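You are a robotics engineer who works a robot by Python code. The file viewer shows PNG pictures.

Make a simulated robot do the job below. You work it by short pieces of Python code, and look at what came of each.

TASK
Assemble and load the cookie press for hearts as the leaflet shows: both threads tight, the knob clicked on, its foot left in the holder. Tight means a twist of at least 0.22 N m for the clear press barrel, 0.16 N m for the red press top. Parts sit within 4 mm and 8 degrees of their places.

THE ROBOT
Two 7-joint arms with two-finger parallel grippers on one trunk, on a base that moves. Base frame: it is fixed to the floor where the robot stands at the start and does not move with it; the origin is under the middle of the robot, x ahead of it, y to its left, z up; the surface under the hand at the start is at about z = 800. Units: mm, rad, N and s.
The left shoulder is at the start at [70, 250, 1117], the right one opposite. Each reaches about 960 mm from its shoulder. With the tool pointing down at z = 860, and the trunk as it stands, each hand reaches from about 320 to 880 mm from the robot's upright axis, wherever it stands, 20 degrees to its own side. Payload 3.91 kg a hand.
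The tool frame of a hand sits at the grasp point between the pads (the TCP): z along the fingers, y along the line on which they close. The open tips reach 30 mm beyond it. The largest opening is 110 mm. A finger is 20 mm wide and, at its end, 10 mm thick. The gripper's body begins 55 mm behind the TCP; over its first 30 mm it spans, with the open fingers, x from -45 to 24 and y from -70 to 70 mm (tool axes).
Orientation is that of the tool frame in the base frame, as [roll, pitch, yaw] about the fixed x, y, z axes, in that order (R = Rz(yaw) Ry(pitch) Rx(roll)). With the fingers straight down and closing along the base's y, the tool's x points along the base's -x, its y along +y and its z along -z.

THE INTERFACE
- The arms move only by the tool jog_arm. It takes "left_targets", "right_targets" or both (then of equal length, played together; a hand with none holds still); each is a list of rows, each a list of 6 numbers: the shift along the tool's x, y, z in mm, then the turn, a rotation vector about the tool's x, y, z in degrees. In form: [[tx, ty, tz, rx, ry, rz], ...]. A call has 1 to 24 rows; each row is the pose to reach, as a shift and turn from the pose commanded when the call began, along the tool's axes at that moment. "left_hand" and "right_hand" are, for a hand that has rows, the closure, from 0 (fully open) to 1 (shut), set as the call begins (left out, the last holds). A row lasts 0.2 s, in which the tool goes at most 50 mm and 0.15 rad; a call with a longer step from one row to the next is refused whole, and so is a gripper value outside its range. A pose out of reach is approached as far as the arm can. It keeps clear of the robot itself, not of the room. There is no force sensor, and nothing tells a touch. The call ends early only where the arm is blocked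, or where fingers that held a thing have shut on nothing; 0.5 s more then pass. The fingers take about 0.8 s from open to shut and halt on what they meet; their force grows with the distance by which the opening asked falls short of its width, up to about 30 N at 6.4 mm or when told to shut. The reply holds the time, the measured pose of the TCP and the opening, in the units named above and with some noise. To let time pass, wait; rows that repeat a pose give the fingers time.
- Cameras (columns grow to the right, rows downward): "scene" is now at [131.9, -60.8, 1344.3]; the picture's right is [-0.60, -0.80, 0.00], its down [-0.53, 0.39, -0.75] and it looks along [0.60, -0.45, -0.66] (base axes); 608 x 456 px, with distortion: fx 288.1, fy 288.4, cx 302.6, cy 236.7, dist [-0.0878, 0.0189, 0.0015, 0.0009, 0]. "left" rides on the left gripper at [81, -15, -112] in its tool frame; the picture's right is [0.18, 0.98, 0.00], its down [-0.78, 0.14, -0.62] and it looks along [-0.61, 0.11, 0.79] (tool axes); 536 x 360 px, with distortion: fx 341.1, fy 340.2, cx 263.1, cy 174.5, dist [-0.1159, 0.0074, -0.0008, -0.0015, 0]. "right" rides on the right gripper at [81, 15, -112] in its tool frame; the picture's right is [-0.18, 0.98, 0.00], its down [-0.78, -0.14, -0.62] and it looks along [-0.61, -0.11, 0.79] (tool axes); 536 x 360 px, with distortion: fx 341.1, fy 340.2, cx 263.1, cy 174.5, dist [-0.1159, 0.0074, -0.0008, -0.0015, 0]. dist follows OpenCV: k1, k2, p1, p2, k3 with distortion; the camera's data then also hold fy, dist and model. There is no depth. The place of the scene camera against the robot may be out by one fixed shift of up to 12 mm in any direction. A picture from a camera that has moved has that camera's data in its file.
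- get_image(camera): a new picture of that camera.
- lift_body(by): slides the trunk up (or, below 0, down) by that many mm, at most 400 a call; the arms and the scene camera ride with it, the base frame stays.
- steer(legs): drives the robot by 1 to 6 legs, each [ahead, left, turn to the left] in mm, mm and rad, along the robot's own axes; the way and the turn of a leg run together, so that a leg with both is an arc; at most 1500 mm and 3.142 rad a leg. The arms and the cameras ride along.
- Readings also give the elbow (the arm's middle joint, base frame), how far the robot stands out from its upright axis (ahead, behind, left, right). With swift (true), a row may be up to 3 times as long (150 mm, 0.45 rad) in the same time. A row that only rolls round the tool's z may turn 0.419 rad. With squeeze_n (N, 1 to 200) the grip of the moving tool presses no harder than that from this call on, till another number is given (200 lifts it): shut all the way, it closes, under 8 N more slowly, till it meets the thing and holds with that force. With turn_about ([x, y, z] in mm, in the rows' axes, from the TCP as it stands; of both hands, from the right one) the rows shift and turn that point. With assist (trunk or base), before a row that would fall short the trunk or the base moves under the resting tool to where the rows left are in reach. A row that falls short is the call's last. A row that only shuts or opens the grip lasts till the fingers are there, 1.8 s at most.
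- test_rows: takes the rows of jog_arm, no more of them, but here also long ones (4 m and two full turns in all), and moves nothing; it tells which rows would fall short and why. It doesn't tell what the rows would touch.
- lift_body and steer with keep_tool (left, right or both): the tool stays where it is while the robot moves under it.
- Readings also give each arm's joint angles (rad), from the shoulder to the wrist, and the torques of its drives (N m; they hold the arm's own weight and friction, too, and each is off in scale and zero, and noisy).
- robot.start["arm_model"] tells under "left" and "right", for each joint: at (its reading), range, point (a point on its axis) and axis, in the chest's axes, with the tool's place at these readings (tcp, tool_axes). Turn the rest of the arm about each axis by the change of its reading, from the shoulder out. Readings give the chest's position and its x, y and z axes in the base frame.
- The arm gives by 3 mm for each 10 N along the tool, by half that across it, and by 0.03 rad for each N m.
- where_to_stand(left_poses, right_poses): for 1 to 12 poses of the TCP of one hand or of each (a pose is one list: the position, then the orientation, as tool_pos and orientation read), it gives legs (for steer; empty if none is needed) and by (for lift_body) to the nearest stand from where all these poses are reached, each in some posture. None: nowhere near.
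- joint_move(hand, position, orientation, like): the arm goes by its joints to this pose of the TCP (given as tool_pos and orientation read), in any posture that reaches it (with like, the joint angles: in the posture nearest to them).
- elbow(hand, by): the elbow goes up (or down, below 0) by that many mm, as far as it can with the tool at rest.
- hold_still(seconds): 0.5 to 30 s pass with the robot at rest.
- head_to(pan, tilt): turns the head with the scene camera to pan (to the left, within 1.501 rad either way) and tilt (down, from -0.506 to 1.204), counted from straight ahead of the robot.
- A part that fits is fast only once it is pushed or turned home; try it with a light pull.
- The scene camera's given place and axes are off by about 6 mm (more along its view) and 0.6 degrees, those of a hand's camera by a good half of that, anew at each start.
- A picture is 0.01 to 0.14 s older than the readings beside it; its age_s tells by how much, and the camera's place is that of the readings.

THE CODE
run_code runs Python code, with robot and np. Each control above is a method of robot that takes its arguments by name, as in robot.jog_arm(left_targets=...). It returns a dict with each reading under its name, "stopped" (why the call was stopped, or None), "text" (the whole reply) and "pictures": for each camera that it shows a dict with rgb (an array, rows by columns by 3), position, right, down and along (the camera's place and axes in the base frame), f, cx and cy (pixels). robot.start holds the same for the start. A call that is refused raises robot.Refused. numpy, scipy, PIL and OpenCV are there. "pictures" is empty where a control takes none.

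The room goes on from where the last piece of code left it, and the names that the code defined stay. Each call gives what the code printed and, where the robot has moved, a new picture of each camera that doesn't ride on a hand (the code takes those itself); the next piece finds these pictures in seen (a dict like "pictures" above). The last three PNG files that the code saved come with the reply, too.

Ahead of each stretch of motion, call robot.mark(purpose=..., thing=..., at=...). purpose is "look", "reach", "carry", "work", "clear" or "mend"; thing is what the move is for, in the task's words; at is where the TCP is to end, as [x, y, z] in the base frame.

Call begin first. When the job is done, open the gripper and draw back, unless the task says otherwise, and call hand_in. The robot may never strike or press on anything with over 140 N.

Request:
begin()

```text
The code runs in /workdir/runs/start0.
clock: 0.0
left_tool_pos: [500.0, -30.0, 1112.9]
left_orientation: [3.141, 0.0, -3.141]
left_width: 110.1
left_joint angles: [1.712, 0.22, -1.243, 1.686, -1.386, 1.906, -1.621]
left_joint torques: [23.68, 1.9, 9.26, -0.06, 0.06, 0.04, 0.09]
left_elbow: [460.7, 316.2, 1178.0]
right_tool_pos: [314.3, -484.2, 1053.9]
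right_orientation: [3.14, -0.002, 3.141]
right_width: 109.9
right_joint angles: [0.564, 2.208, -0.515, 2.278, 2.07, -1.34, 0.312]
right_joint torques: [3.6, 13.77, 7.45, -3.61, 0.06, 0.03, 0.22]
right_elbow: [-38.0, -576.1, 1321.9]
trunk travel left (down, up): [-552.0, 388.0]
robot x, y, heading: [-0.4, 0.6, -0.003]
stands out: [547.0, 290.0, 387.0, 662.0]
chest position: [3.3, -2.8, 1115.9]
chest axes: [[1.0, 0.0, -0.0027], [0.0, 1.0, 0.0016], [0.0027, -0.0016, 1.0]]
head pan, tilt: [-0.642, 0.717]
at 0 s; pictures: scene
```

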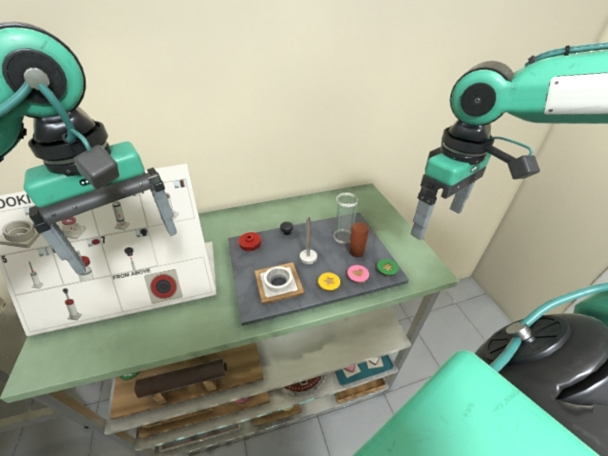

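```python
from PIL import Image
import cv2
print(robot.start.keys())
print(robot.start['arm_model'])
def save(p,name,s=2):
    im=Image.fromarray(p['rgb'].astype(np.uint8))
    im=im.resize((im.width*s,im.height*s),Image.LANCZOS); im.save(name)
P={}
for c in ['scene','left','right']:
    r=robot.get_image(camera=c)
    p=r['pictures'][c]; P[c]=p
    print({k:v for k,v in p.items() if k!='rgb'})
    save(p,c+'.png',2 if c!='scene' else 3)
```

```text
dict_keys(['stopped', 'text', 'clock', 'left_tool_pos', 'left_orientation', 'left_width', 'left_joint angles', 'left_joint torques', 'left_elbow', 'right_tool_pos', 'right_orientation', 'right_width', 'right_joint angles', 'right_joint torques', 'right_elbow', 'trunk travel left (down, up)', 'robot x, y, heading', 'stands out', 'chest position', 'chest axes', 'head pan, tilt', 'pictures', 'arm_model'])
{'left': {'at': [1.71252, 0.22026, -1.24302, 1.68599, -1.38492, 1.9066, -1.62159], 'range': [[-1.15192, 2.96706], [-0.40143, 2.56563], [-2.56563, 2.56563], [0.03491, 2.51327], [-2.86234, 2.86234], [-2.00713, 2.00713], [-3.00197, 3.00197]], 'point': [[67.0, 176.2, 0.2], [67.0, 251.8, 0.1], [182.9, 278.1, 16.9], [456.4, 320.8, 63.2], [481.5, 211.5, 106.0], [493.1, -25.6, 189.4], [493.4, -25.7, 134.4]], 'axis': [[0.0, -1.0, 0.0016], [-0.144, 0.0016, 0.9896], [-0.9657, -0.2187, -0.1402], [0.2059, -0.3157, -0.9262], [-0.0463, 0.9423, -0.3315], [0.9987, 0.0509, 0.0052], [-0.0053, 0.0019, 1.0]], 'slides': [False, False, False, False, False, False, False], 'tcp': [494.1, -25.9, -0.6], 'tool_axes': [[-1.0, -0.0001, -0.0053], [-0.0001, 1.0, -0.0019], [0.0053, -0.0019, -1.0]]}, 'right': {'at': [0.56444, 2.20871, -0.5154, 2.27765, 2.07048, -1.34006, 0.31154], 'range': [[-1.15192, 2.96706], [-0.40143, 2.56563], [-2.56563, 2.56563], [0.03491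, 2.51327], [-2.86234, 2.86234], [-2.00713, 2.00713], [-3.00197, 3.00197]], 'point': [[67.0, -172.6, 0.8], [67.0, -248.2, 0.9], [28.6, -344.5, 61.4], [-42.0, -575.0, 205.0], [75.2, -555.8, 187.8], [308.6, -480.8, 131.1], [308.8, -480.9, 76.1]], 'axis': [[0.0, -1.0, 0.0016], [-0.8435, -0.0009, -0.5372], [-0.3199, -0.8025, 0.5036], [0.0403, 0.5195, 0.8535], [0.9276, 0.2981, -0.2253], [0.3067, -0.9518, 0.0035], [0.0044, -0.0022, -1.0]], 'slides': [False, False, False, False, False, False, False], 'tcp': [309.4, -481.2, -58.9], 'tool_axes': [[-1.0, -0.0002, -0.0044], [-0.0001, 1.0, -0.0022], [0.0044, -0.0022, -1.0]]}}
{'position': array([ 131.9,  -60.8, 1344.3]), 'right': array([-5.990e-01, -8.007e-01,  3.000e-04]), 'down': array([-0.5281,  0.3948, -0.7518]), 'along': array([ 0.6019, -0.4505, -0.6594]), 'f': 288.1, 'cx': 302.6, 'cy': 236.7, 'fy': 288.4, 'dist': array([-0.0878,  0.0189,  0.0015,  0.0009,  0.    ]), 'model': 'radial', 'age_s': 0.031}
{'position': array([ 418.5,  -44.9, 1223.7]), 'right': array([-0.1789,  0.9839,  0.0016]), 'down': array([0.7756, 0.14  , 0.6156]), 'along': array([ 0.6054,  0.1113, -0.7881]), 'f': 341.1, 'cx': 263.1, 'cy': 174.5, 'fy': 340.2, 'dist': array([-0.1159,  0.0074, -0.0008, -0.0015,  0.    ]), 'model': 'radial', 'age_s': 0.024}
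{'position': array([ 233.3, -469.7, 1166.5]), 'right': array([0.1777, 0.9841, 0.0023]), 'down': array([ 0.7761, -0.1416,  0.6145]), 'along': array([ 0.605 , -0.1074, -0.7889]), 'f': 341.1, 'cx': 263.1, 'cy': 174.5, 'fy': 340.2, 'dist': array([-0.1159,  0.0074, -0.0008, -0.0015,  0.    ]), 'model': 'radial', 'age_s': 0.029}
at 0 s; pictures: scene.png, left.png, right.png
```

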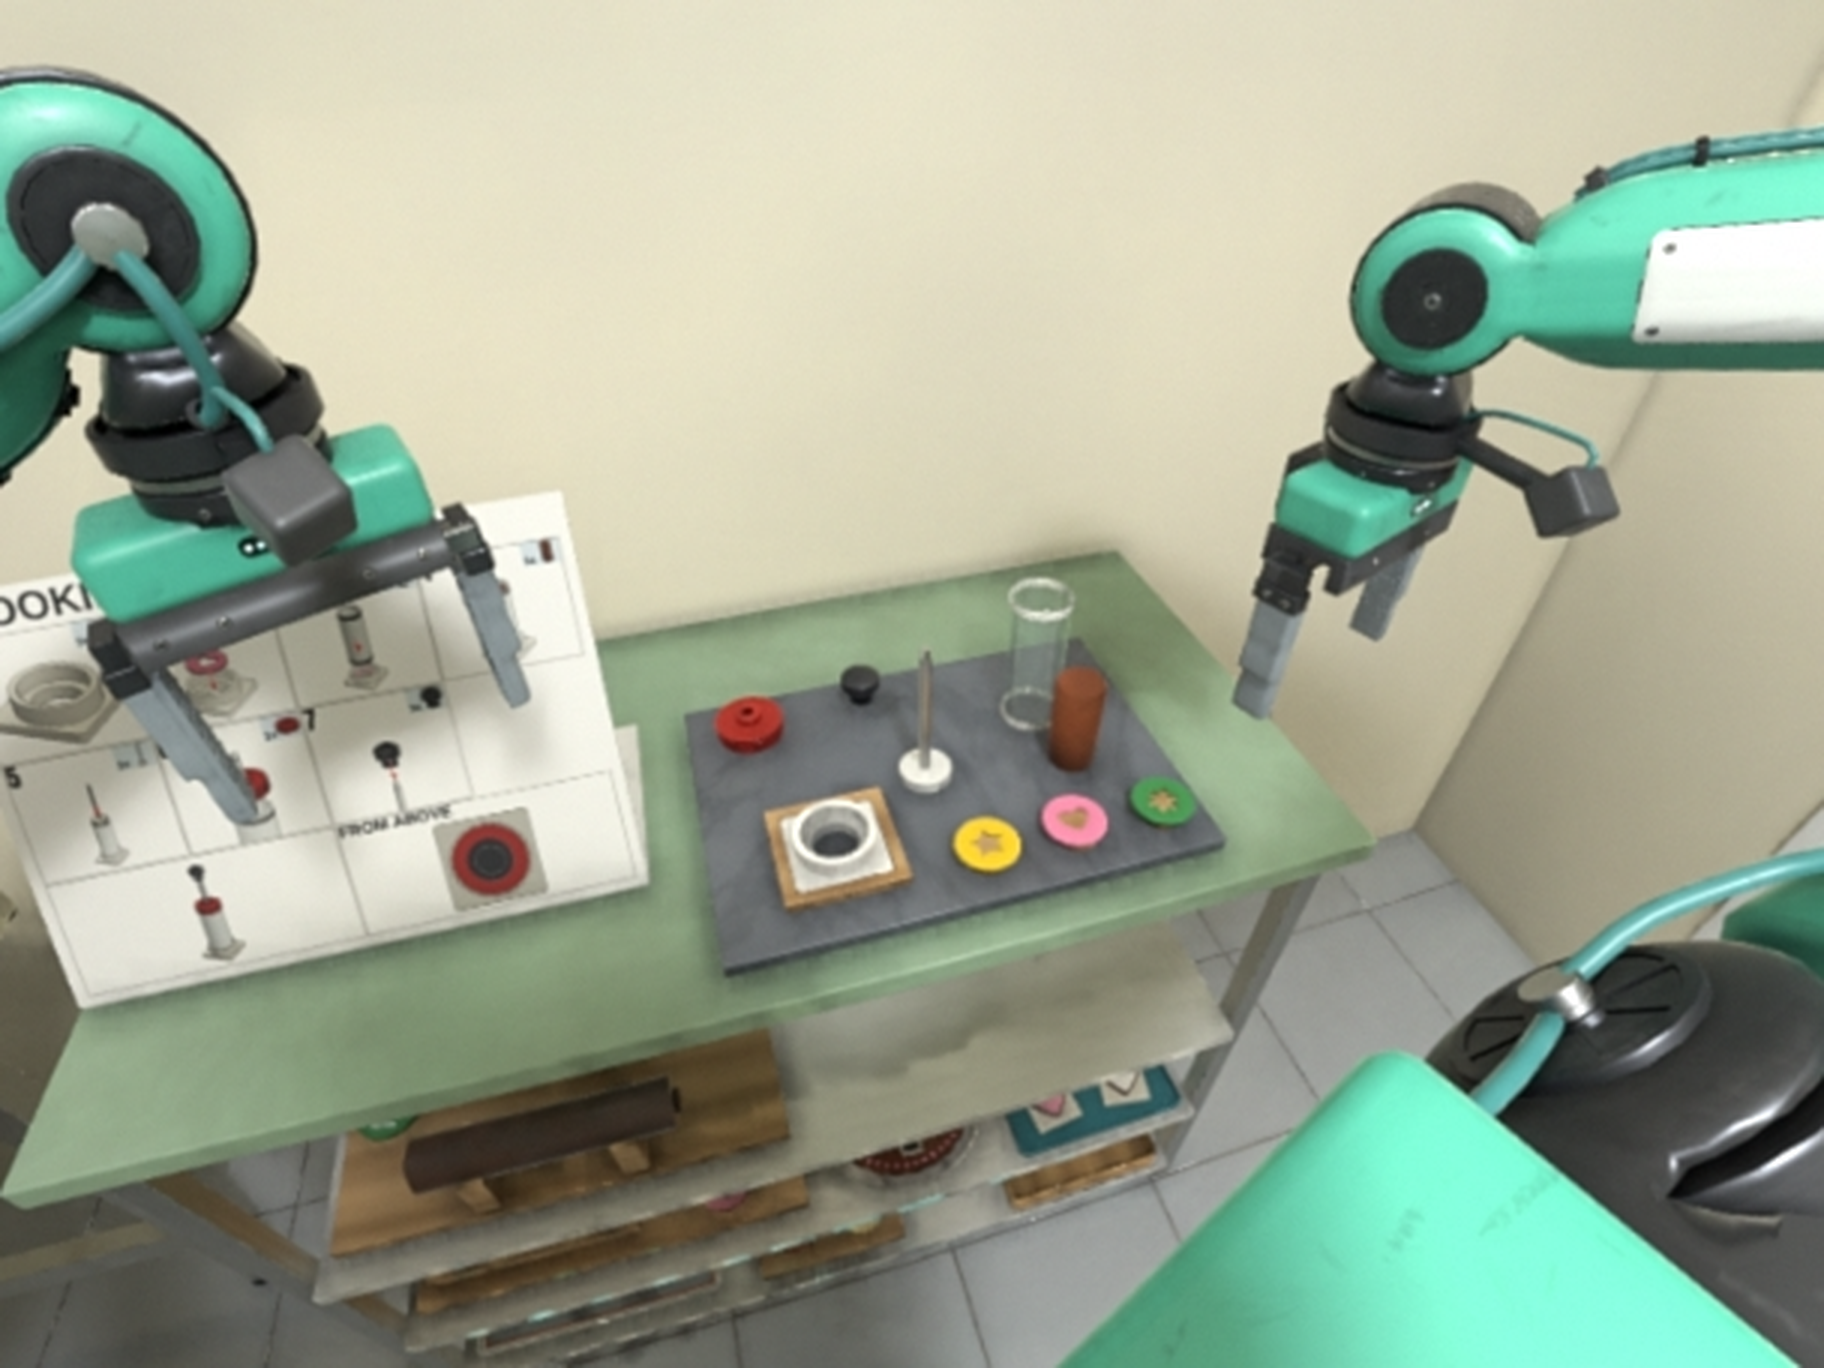

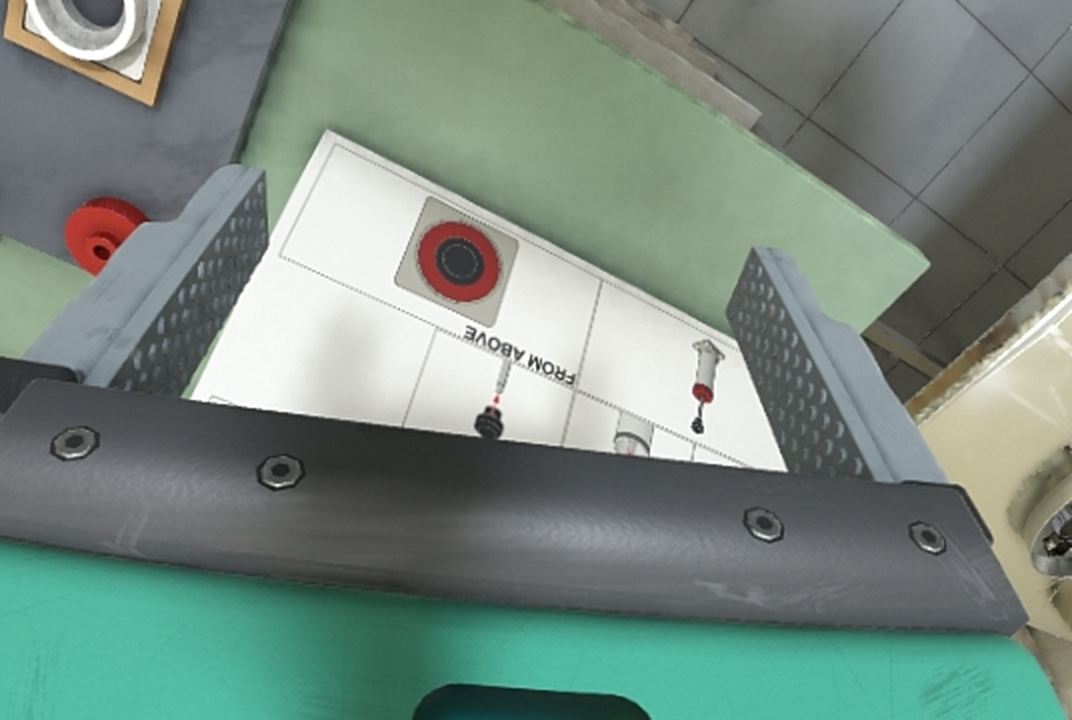

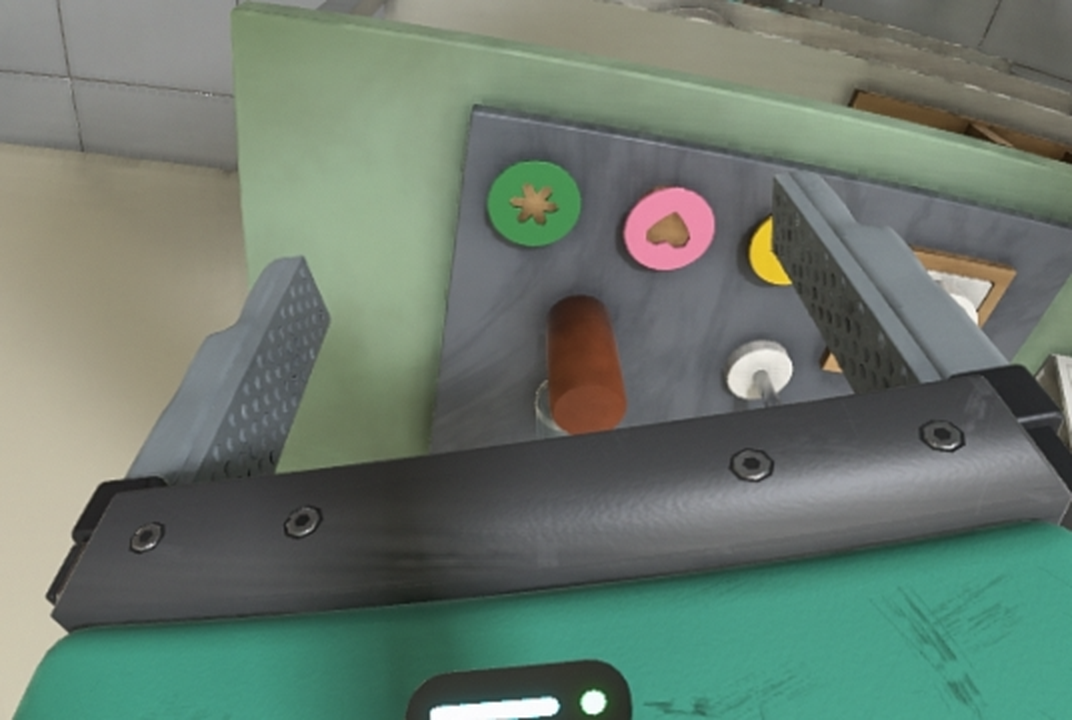

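```python
from scipy.spatial.transform import Rotation as Rot
def K(p): return np.array([[p['f'],0,p['cx']],[0,p['fy'],p['cy']],[0,0,1.]])
def ray(p,uv):
    n=cv2.undistortPointsIter(np.array([[uv]],float),K(p),np.array(p['dist'],float),None,None,(cv2.TERM_CRITERIA_COUNT|cv2.TERM_CRITERIA_EPS,50,1e-9))[0,0]
    d=p['right']*n[0]+p['down']*n[1]+p['along']
    return np.array(p['position'],float),d/np.linalg.norm(d)
def onz(p,uv,z):
    o,d=ray(p,uv); return o+d*(z-o[2])/d[2]
def proj(p,X):
    X=np.atleast_2d(X).astype(float)
    R=np.array([p['right'],p['down'],p['along']])
    c=(X-p['position'])@R.T
    uv,_=cv2.projectPoints(c,np.zeros(3),np.zeros(3),K(p),np.array(p['dist'],float))
    return uv[:,0]
def tri(obs):
    A=np.zeros((3,3));b=np.zeros(3)
    rs=[ray(p,uv) for p,uv in obs]
    for o,d in rs:
        M=np.eye(3)-np.outer(d,d);A+=M;b+=M@o
    X=np.linalg.solve(A,b)
    return X,[np.linalg.norm((np.eye(3)-np.outer(d,d))@(X-o)) for o,d in rs]
def crop(p,box,name,s=6):
    im=Image.fromarray(p['rgb'].astype(np.uint8)).crop(box)
    im=im.resize((im.width*s,im.height*s),Image.BICUBIC); im.save(name)
np.set_printoptions(precision=2,suppress=True,linewidth=150)
def s3(u,v): return ((u+.5)/3-.5,(v+.5)/3-.5)
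def s2(u,v): return ((u+.5)/2-.5,(v+.5)/2-.5)
S=P['scene'];Rr=P['right'];L=P['left']
print('green',tri([(S,s3(1162,800)),(Rr,s2(534,203))]))
print('pink',tri([(S,s3(1074,819)),(Rr,s2(669,228))]))
print('dough top',tri([(S,s3(1080,685)),(Rr,s2(588,402))]))
print('mat corner',tri([(S,s3(1221,842)),(Rr,s2(474,108))]))
print('red top',tri([(S,s3(749,711)),(L,s2(102,251))]))
print('holder corner',tri([(S,s3(765,811)),(L,s2(153,105))]))
print('leaflet corner',tri([(S,s3(648,883)),(L,s2(329,130))]))
for n,uv in dict(t1=(5,1190),t2=(1372,845),t3=(1116,552),m1=(727,970),m2=(685,712),foot=(834,830),knob=(860,695),pl=(925,775),bar=(1030,710),dough=(1072,755),lf1=(82,1005),lf2=(648,883)).items():
    print(n,onz(S,s3(*uv),800))
def avg(cam,n=6):
    ps=[robot.get_image(camera=cam)['pictures'][cam] for i in range(n)]
    p=dict(ps[0]); p['rgb']=np.mean([q['rgb'].astype(float) for q in ps],0)
    for k in ['position','right','down','along']: p[k]=np.mean([q[k] for q in ps],0)
    return p
S0=avg('scene',8);R0=avg('right',6);L0=avg('left',6)
crop(S0,(220,170,420,330),'a.png',8)
crop(S0,(0,150,230,345),'b.png',7)
```

```text
green (array([ 380.88, -492.2 ,  852.74]), [np.float64(1.6570568638528964), np.float64(1.6570568638529533)])
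pink (array([ 409.49, -425.53,  849.37]), [np.float64(0.9405372809647837), np.float64(0.9405372809648449)])
dough top (array([ 467.45, -480.03,  913.82]), [np.float64(1.4656078583453531), np.float64(1.4656078583454524)])
mat corner (array([ 334.68, -514.19,  830.54]), [np.float64(2.1328127802548575), np.float64(2.132812780254884)])
red top (array([ 694.58, -298.12,  822.52]), [np.float64(1.6821844810755255), np.float64(1.68218448107553)])
holder corner (array([ 586.08, -251.42,  813.52]), [np.float64(2.082871040191665), np.float64(2.0828710401917654)])
leaflet corner (array([ 595.13, -145.54,  790.33]), [np.float64(1.9255045533543433), np.float64(1.9255045533542607)])
t1 [606.11 288.22 800.  ]
t2 [ 264.21 -639.92  800.  ]
t3 [ 713.17 -811.74  800.  ]
m1 [ 481.56 -159.43  800.  ]
m2 [ 756.46 -259.84  800.  ]
foot [ 546.52 -293.87  800.  ]
knob [ 676.33 -408.77  800.  ]
pl [ 551.9  -393.01  800.  ]
bar [ 560.54 -526.62  800.  ]
dough [ 492.12 -514.96  800.  ]
lf1 [731.84 246.13 800.  ]
lf2 [ 587.78 -145.94  800.  ]
at 0 s; pictures: a.png, b.png
```

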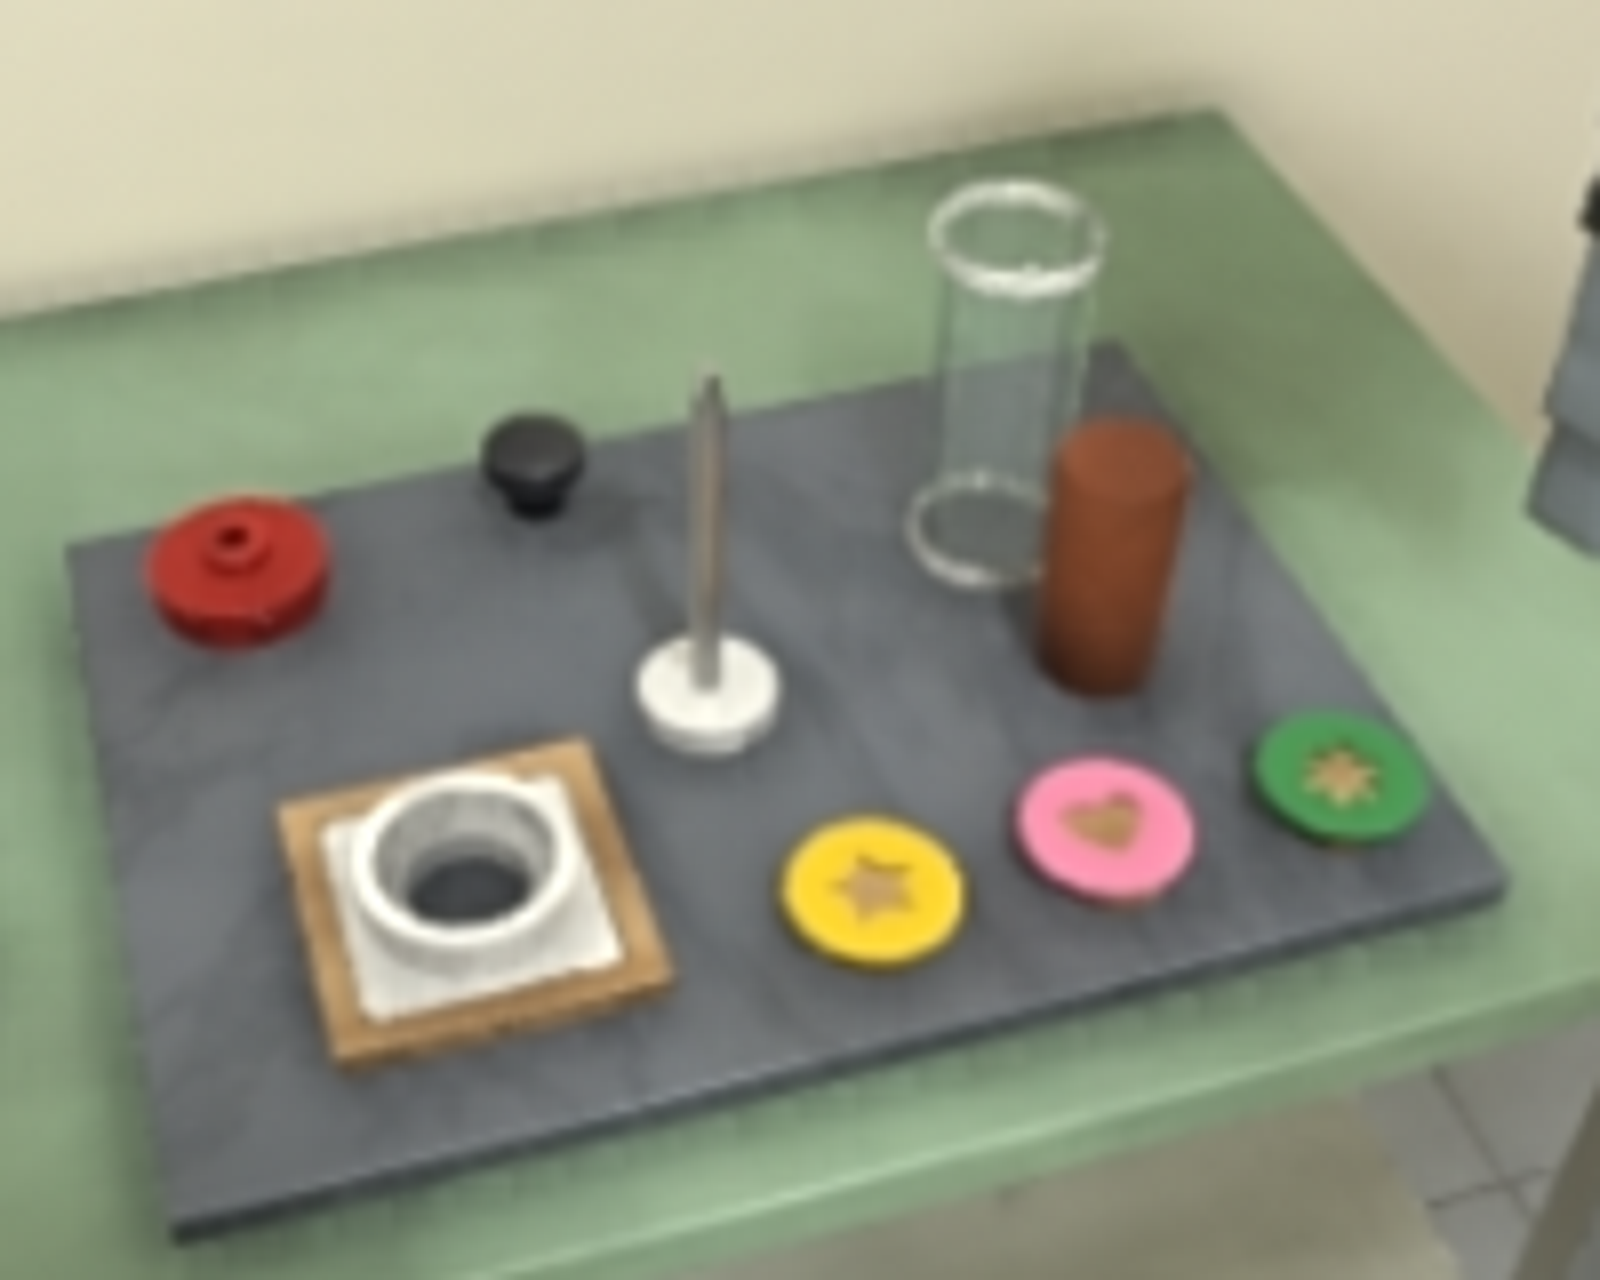

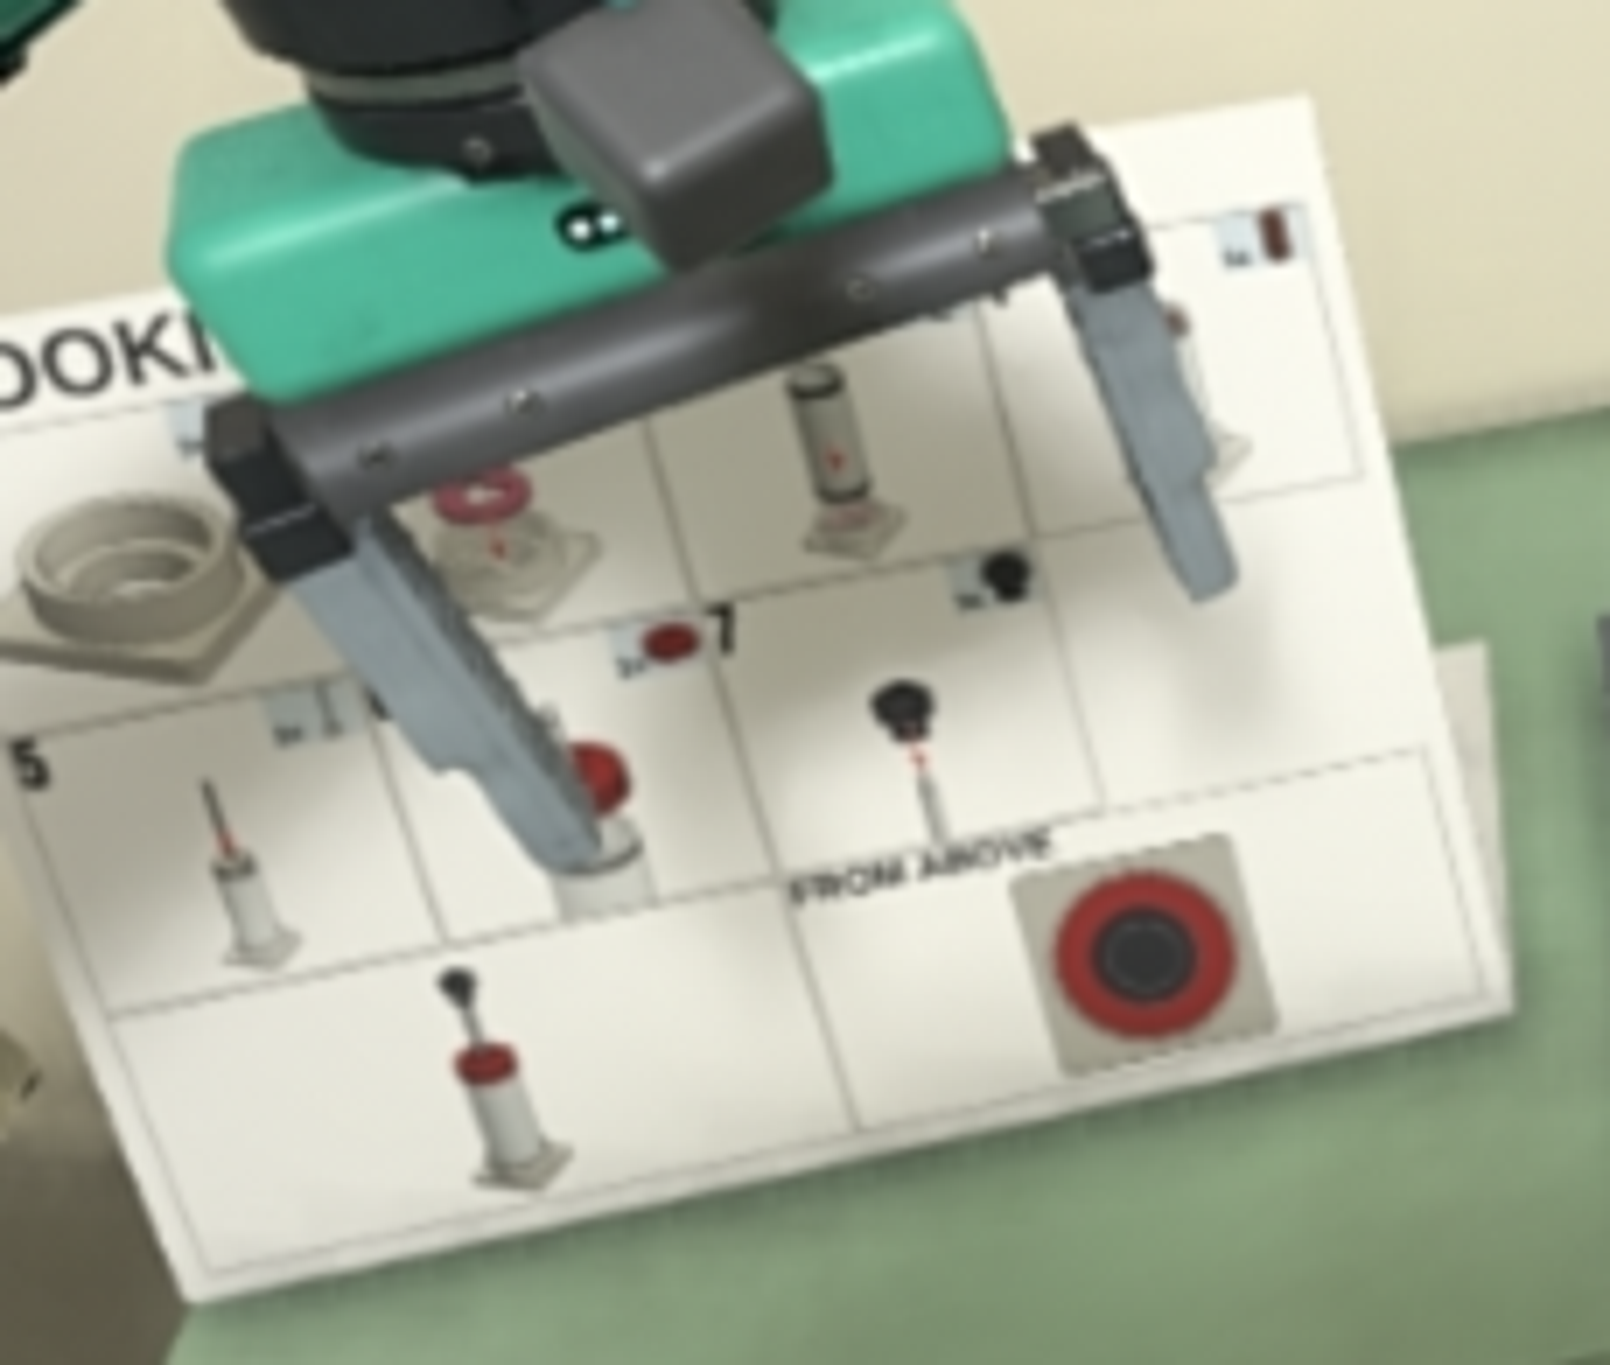

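```python
def pose_of(r,h):
    T=np.eye(4);T[:3,:3]=Rot.from_euler('xyz',r[h+'_orientation']).as_matrix();T[:3,3]=r[h+'_tool_pos'];return T
rs=[robot.get_image(camera='right') for i in range(8)]
print(rs[0].keys()); print(rs[0]['text'])
for r in rs: print(r['pictures']['right']['position'],r['pictures']['right']['along']*1000, r.get('right_tool_pos'), r.get('right_orientation'), r.get('right_joint torques'))
from scipy.spatial.transform import Slerp
def mkT(p,R):
    T=np.eye(4);T[:3,:3]=R;T[:3,3]=p;return T
RD=np.diag([-1.,1,-1])
def Rz(deg): return Rot.from_euler('z',deg,degrees=True).as_matrix()
def down(p,yaw): return mkT(p,Rz(yaw)@RD)
CMD={'left':pose_of(robot.start,'left'),'right':pose_of(robot.start,'right')}
def row(T0,T):
    D=np.linalg.inv(T0)@T
    return list(map(float,D[:3,3]))+list(map(float,np.degrees(Rot.from_matrix(D[:3,:3]).as_rotvec())))
def interp(A,B,s):
    rv=Rot.from_matrix(A[:3,:3].T@B[:3,:3]).as_rotvec()
    return mkT(A[:3,3]*(1-s)+B[:3,3]*s,A[:3,:3]@Rot.from_rotvec(rv*s).as_matrix())
RL=np.array([[-1,0,0],[0,0,-1],[0,-1,0.]]).T
TL=mkT([490,-60,925],RL)
rows=[row(CMD['left'],interp(CMD['left'],TL,s)) for s in np.linspace(0,1,13)[1:]]
print(robot.test_rows(left_targets=rows)['text'])
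```

```text
dict_keys(['stopped', 'text', 'taken', 'pictures'])
taken
[ 233.3 -469.7 1166.5] [ 605.  -107.4 -788.9] None None None
[ 233.3 -469.7 1166.5] [ 605.  -107.4 -788.9] None None None
[ 233.3 -469.7 1166.5] [ 605.  -107.4 -788.9] None None None
[ 233.3 -469.7 1166.5] [ 605.  -107.4 -788.9] None None None
[ 233.3 -469.7 1166.5] [ 605.  -107.4 -788.9] None None None
[ 233.3 -469.7 1166.5] [ 605.  -107.4 -788.9] None None None
[ 233.3 -469.7 1166.5] [ 605.  -107.4 -788.9] None None None
[ 233.3 -469.7 1166.5] [ 605.  -107.4 -788.9] None None None
every row is in reach
at 0 s; pictures: scene
```

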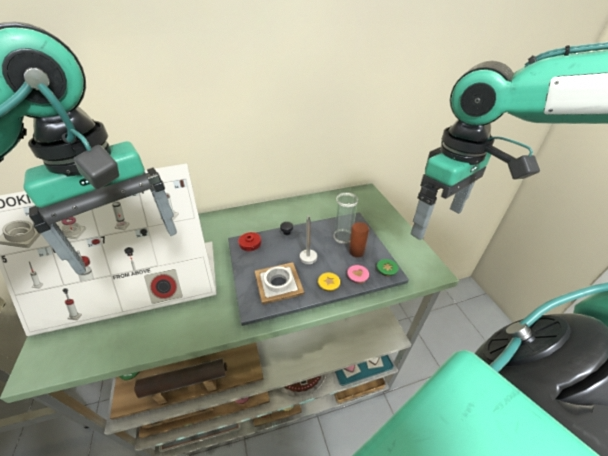

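```python
LOG=[]
def jog(h,poses,**kw):
    rows=[row(CMD[h],T) for T in poses]
    r=robot.jog_arm(**{h+'_targets':rows},**kw)
    CMD[h]=poses[-1].copy(); LOG.append(r)
    M=pose_of(r,h)
    print(h,'t',r['clock'],'stopped',r['stopped'],'pos',M[:3,3],'err',M[:3,3]-CMD[h][:3,3],'rot err',np.degrees(Rot.from_matrix(M[:3,:3]@CMD[h][:3,:3].T).as_rotvec()),'w',r[h+'_width'])
    print('   q',np.array(r[h+'_joint angles']),'tau',np.array(r[h+'_joint torques']))
    if r['stopped']: print(r['text'])
    return r
def ease(n):
    s=np.linspace(0,1,n+1)[1:]; return 0.5*s+0.5*(3*s**2-2*s**3)
robot.mark(purpose='look',thing='leaflet',at=[490,-60,925])
A=CMD['left'].copy()
r=jog('left',[interp(A,TL,s) for s in ease(15)])
print(r['text'])
S1=avg('scene',8);L1=avg('left',6)
crop(S1,(0,150,230,345),'a.png',7); save(L1,'b.png',3)
```

```text
left t 4.2 stopped None pos [488.3 -59.7 925.5] err [-1.7  0.3  0.5] rot err [ 0.18 -0.12 -0.26] w 110.1
   q [ 0.58  0.47 -0.85  1.93 -1.24  0.67 -2.6 ] tau [17.98  2.52  7.7   7.8   0.55 -0.22  0.02]
clock: 4.2
left_tool_pos: [488.3, -59.7, 925.5]
left_orientation: [-1.574, 0.002, 3.137]
left_width: 110.1
left_joint angles: [0.578, 0.475, -0.853, 1.925, -1.244, 0.668, -2.595]
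left_joint torques: [17.98, 2.52, 7.7, 7.8, 0.55, -0.22, 0.02]
left_elbow: [280.5, 418.7, 820.2]
right_tool_pos: [314.1, -484.4, 1053.7]
right_orientation: [3.14, -0.002, 3.141]
right_width: 109.9
right_joint angles: [0.564, 2.208, -0.517, 2.274, 2.07, -1.34, 0.309]
right_joint torques: [3.65, 13.36, 7.58, -3.43, 0.04, 0.04, 0.18]
right_elbow: [-38.8, -578.5, 1321.8]
left joints allow a turn about the tool's z of: [0.349, -6.283]
trunk travel left (down, up): [-552.0, 388.0]
robot x, y, heading: [-0.4, 0.6, -0.003]
stands out: [551.0, 290.0, 501.0, 661.0]
chest position: [2.8, -1.0, 1116.7]
chest axes: [[1.0, 0.0, -0.0022], [0.0, 1.0, 0.0012], [0.0022, -0.0012, 1.0]]
head pan, tilt: [-0.642, 0.717]
at 4 s; pictures: scene, a.png, b.png
```

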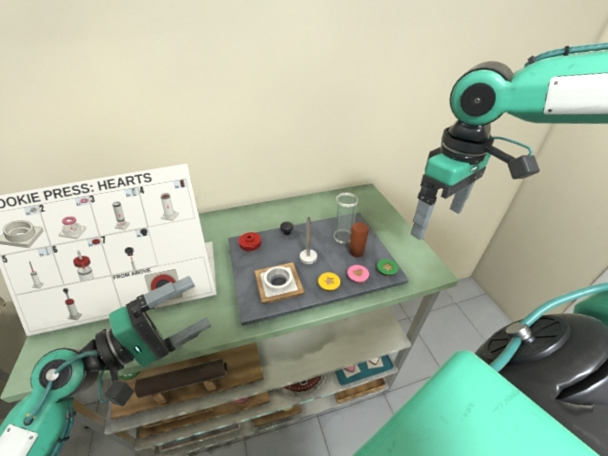

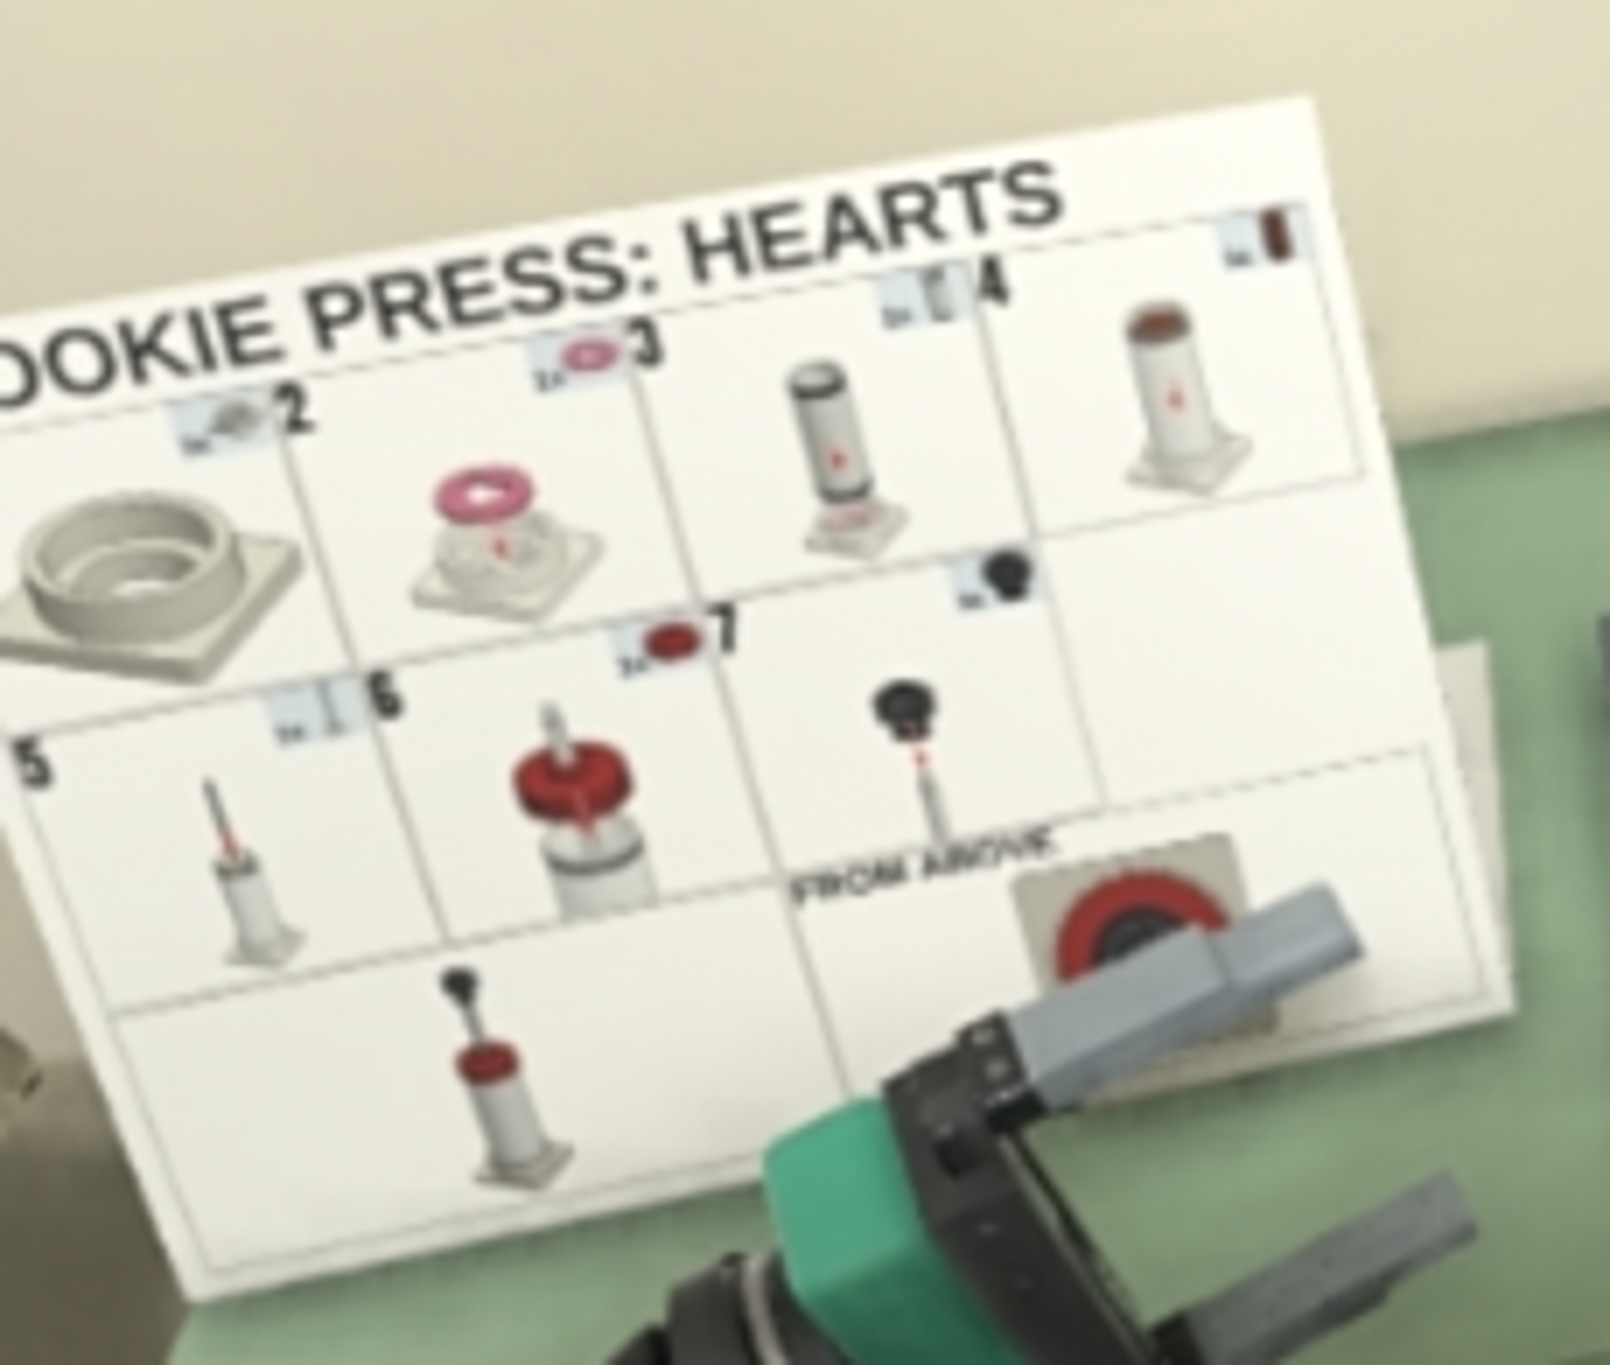

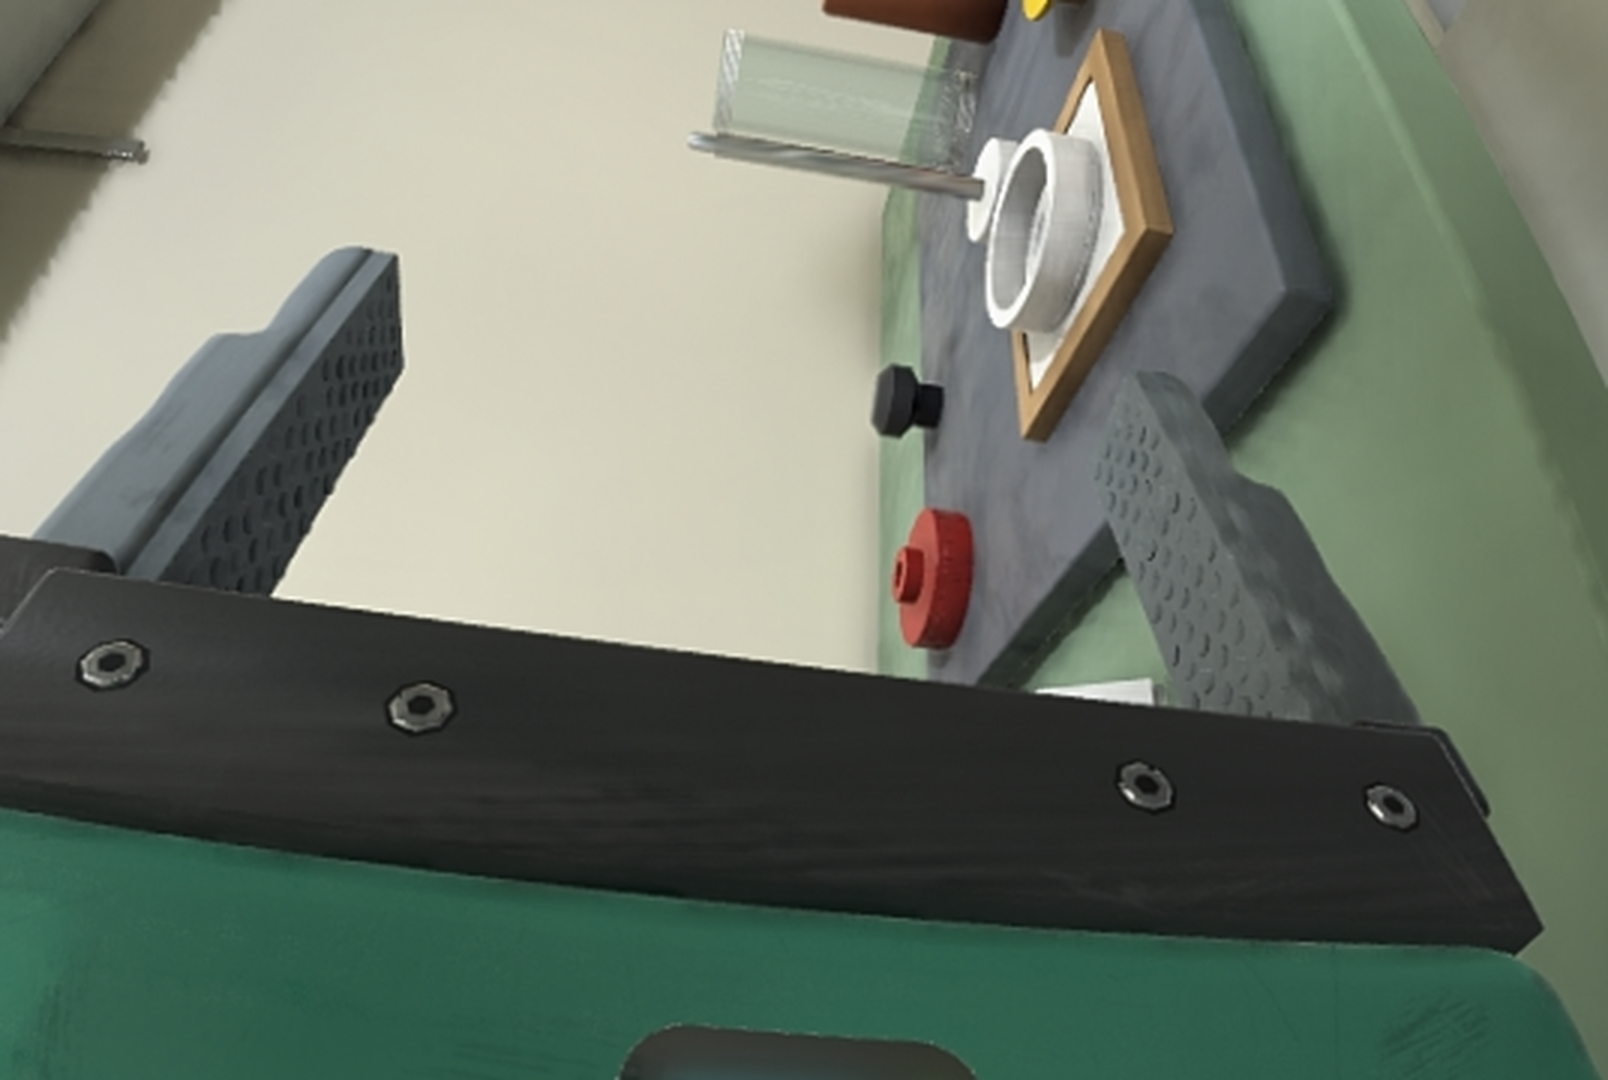

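```python
from PIL import ImageDraw
def zoom(p,box,s=8,step=10,pts=None,curves=None,gain=1):
    x0,y0,x1,y1=box
    M=np.array([[1/s,0,x0],[0,1/s,y0]])
    a=cv2.warpAffine(p['rgb'].astype(np.float32),M,(int((x1-x0)*s),int((y1-y0)*s)),flags=cv2.INTER_CUBIC|cv2.WARP_INVERSE_MAP)
    im=Image.fromarray(np.clip(a*gain,0,255).astype(np.uint8));d=ImageDraw.Draw(im)
    for x in range(int(np.ceil(x0/step))*step,x1,step): d.line([((x-x0)*s,0),((x-x0)*s,8)],fill='blue');d.text(((x-x0)*s+2,8),str(x),fill='blue')
    for y in range(int(np.ceil(y0/step))*step,y1,step): d.line([(0,(y-y0)*s),(8,(y-y0)*s)],fill='blue');d.text((10,(y-y0)*s-4),str(y),fill='blue')
    if pts is not None:
        for u,v in pts:
            u=(u-x0)*s;v=(v-y0)*s;d.ellipse([u-1.5,v-1.5,u+1.5,v+1.5],fill='cyan')
    return im
R1=avg('right',6)
zoom(L1,(270,0,470,230),7).save('a.png')
zoom(R1,(220,40,536,230),5).save('b.png')
zoom(L0,(0,0,190,160),8).save('c.png')
for p in (S0,S1,L1,R1): print(p['position'],p['along']*1000)
```

```text
[ 131.9  -60.8 1344.3] [ 601.9 -450.5 -659.4]
[ 131.2  -60.1 1344.4] [ 602.2 -450.8 -658.9]
[408.   53.1 939.4] [ 604.1 -789.4 -109.3]
[ 233.2 -470.  1166.4] [ 604.2 -106.6 -789.7]
at 4 s; pictures: a.png, b.png, c.png
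```

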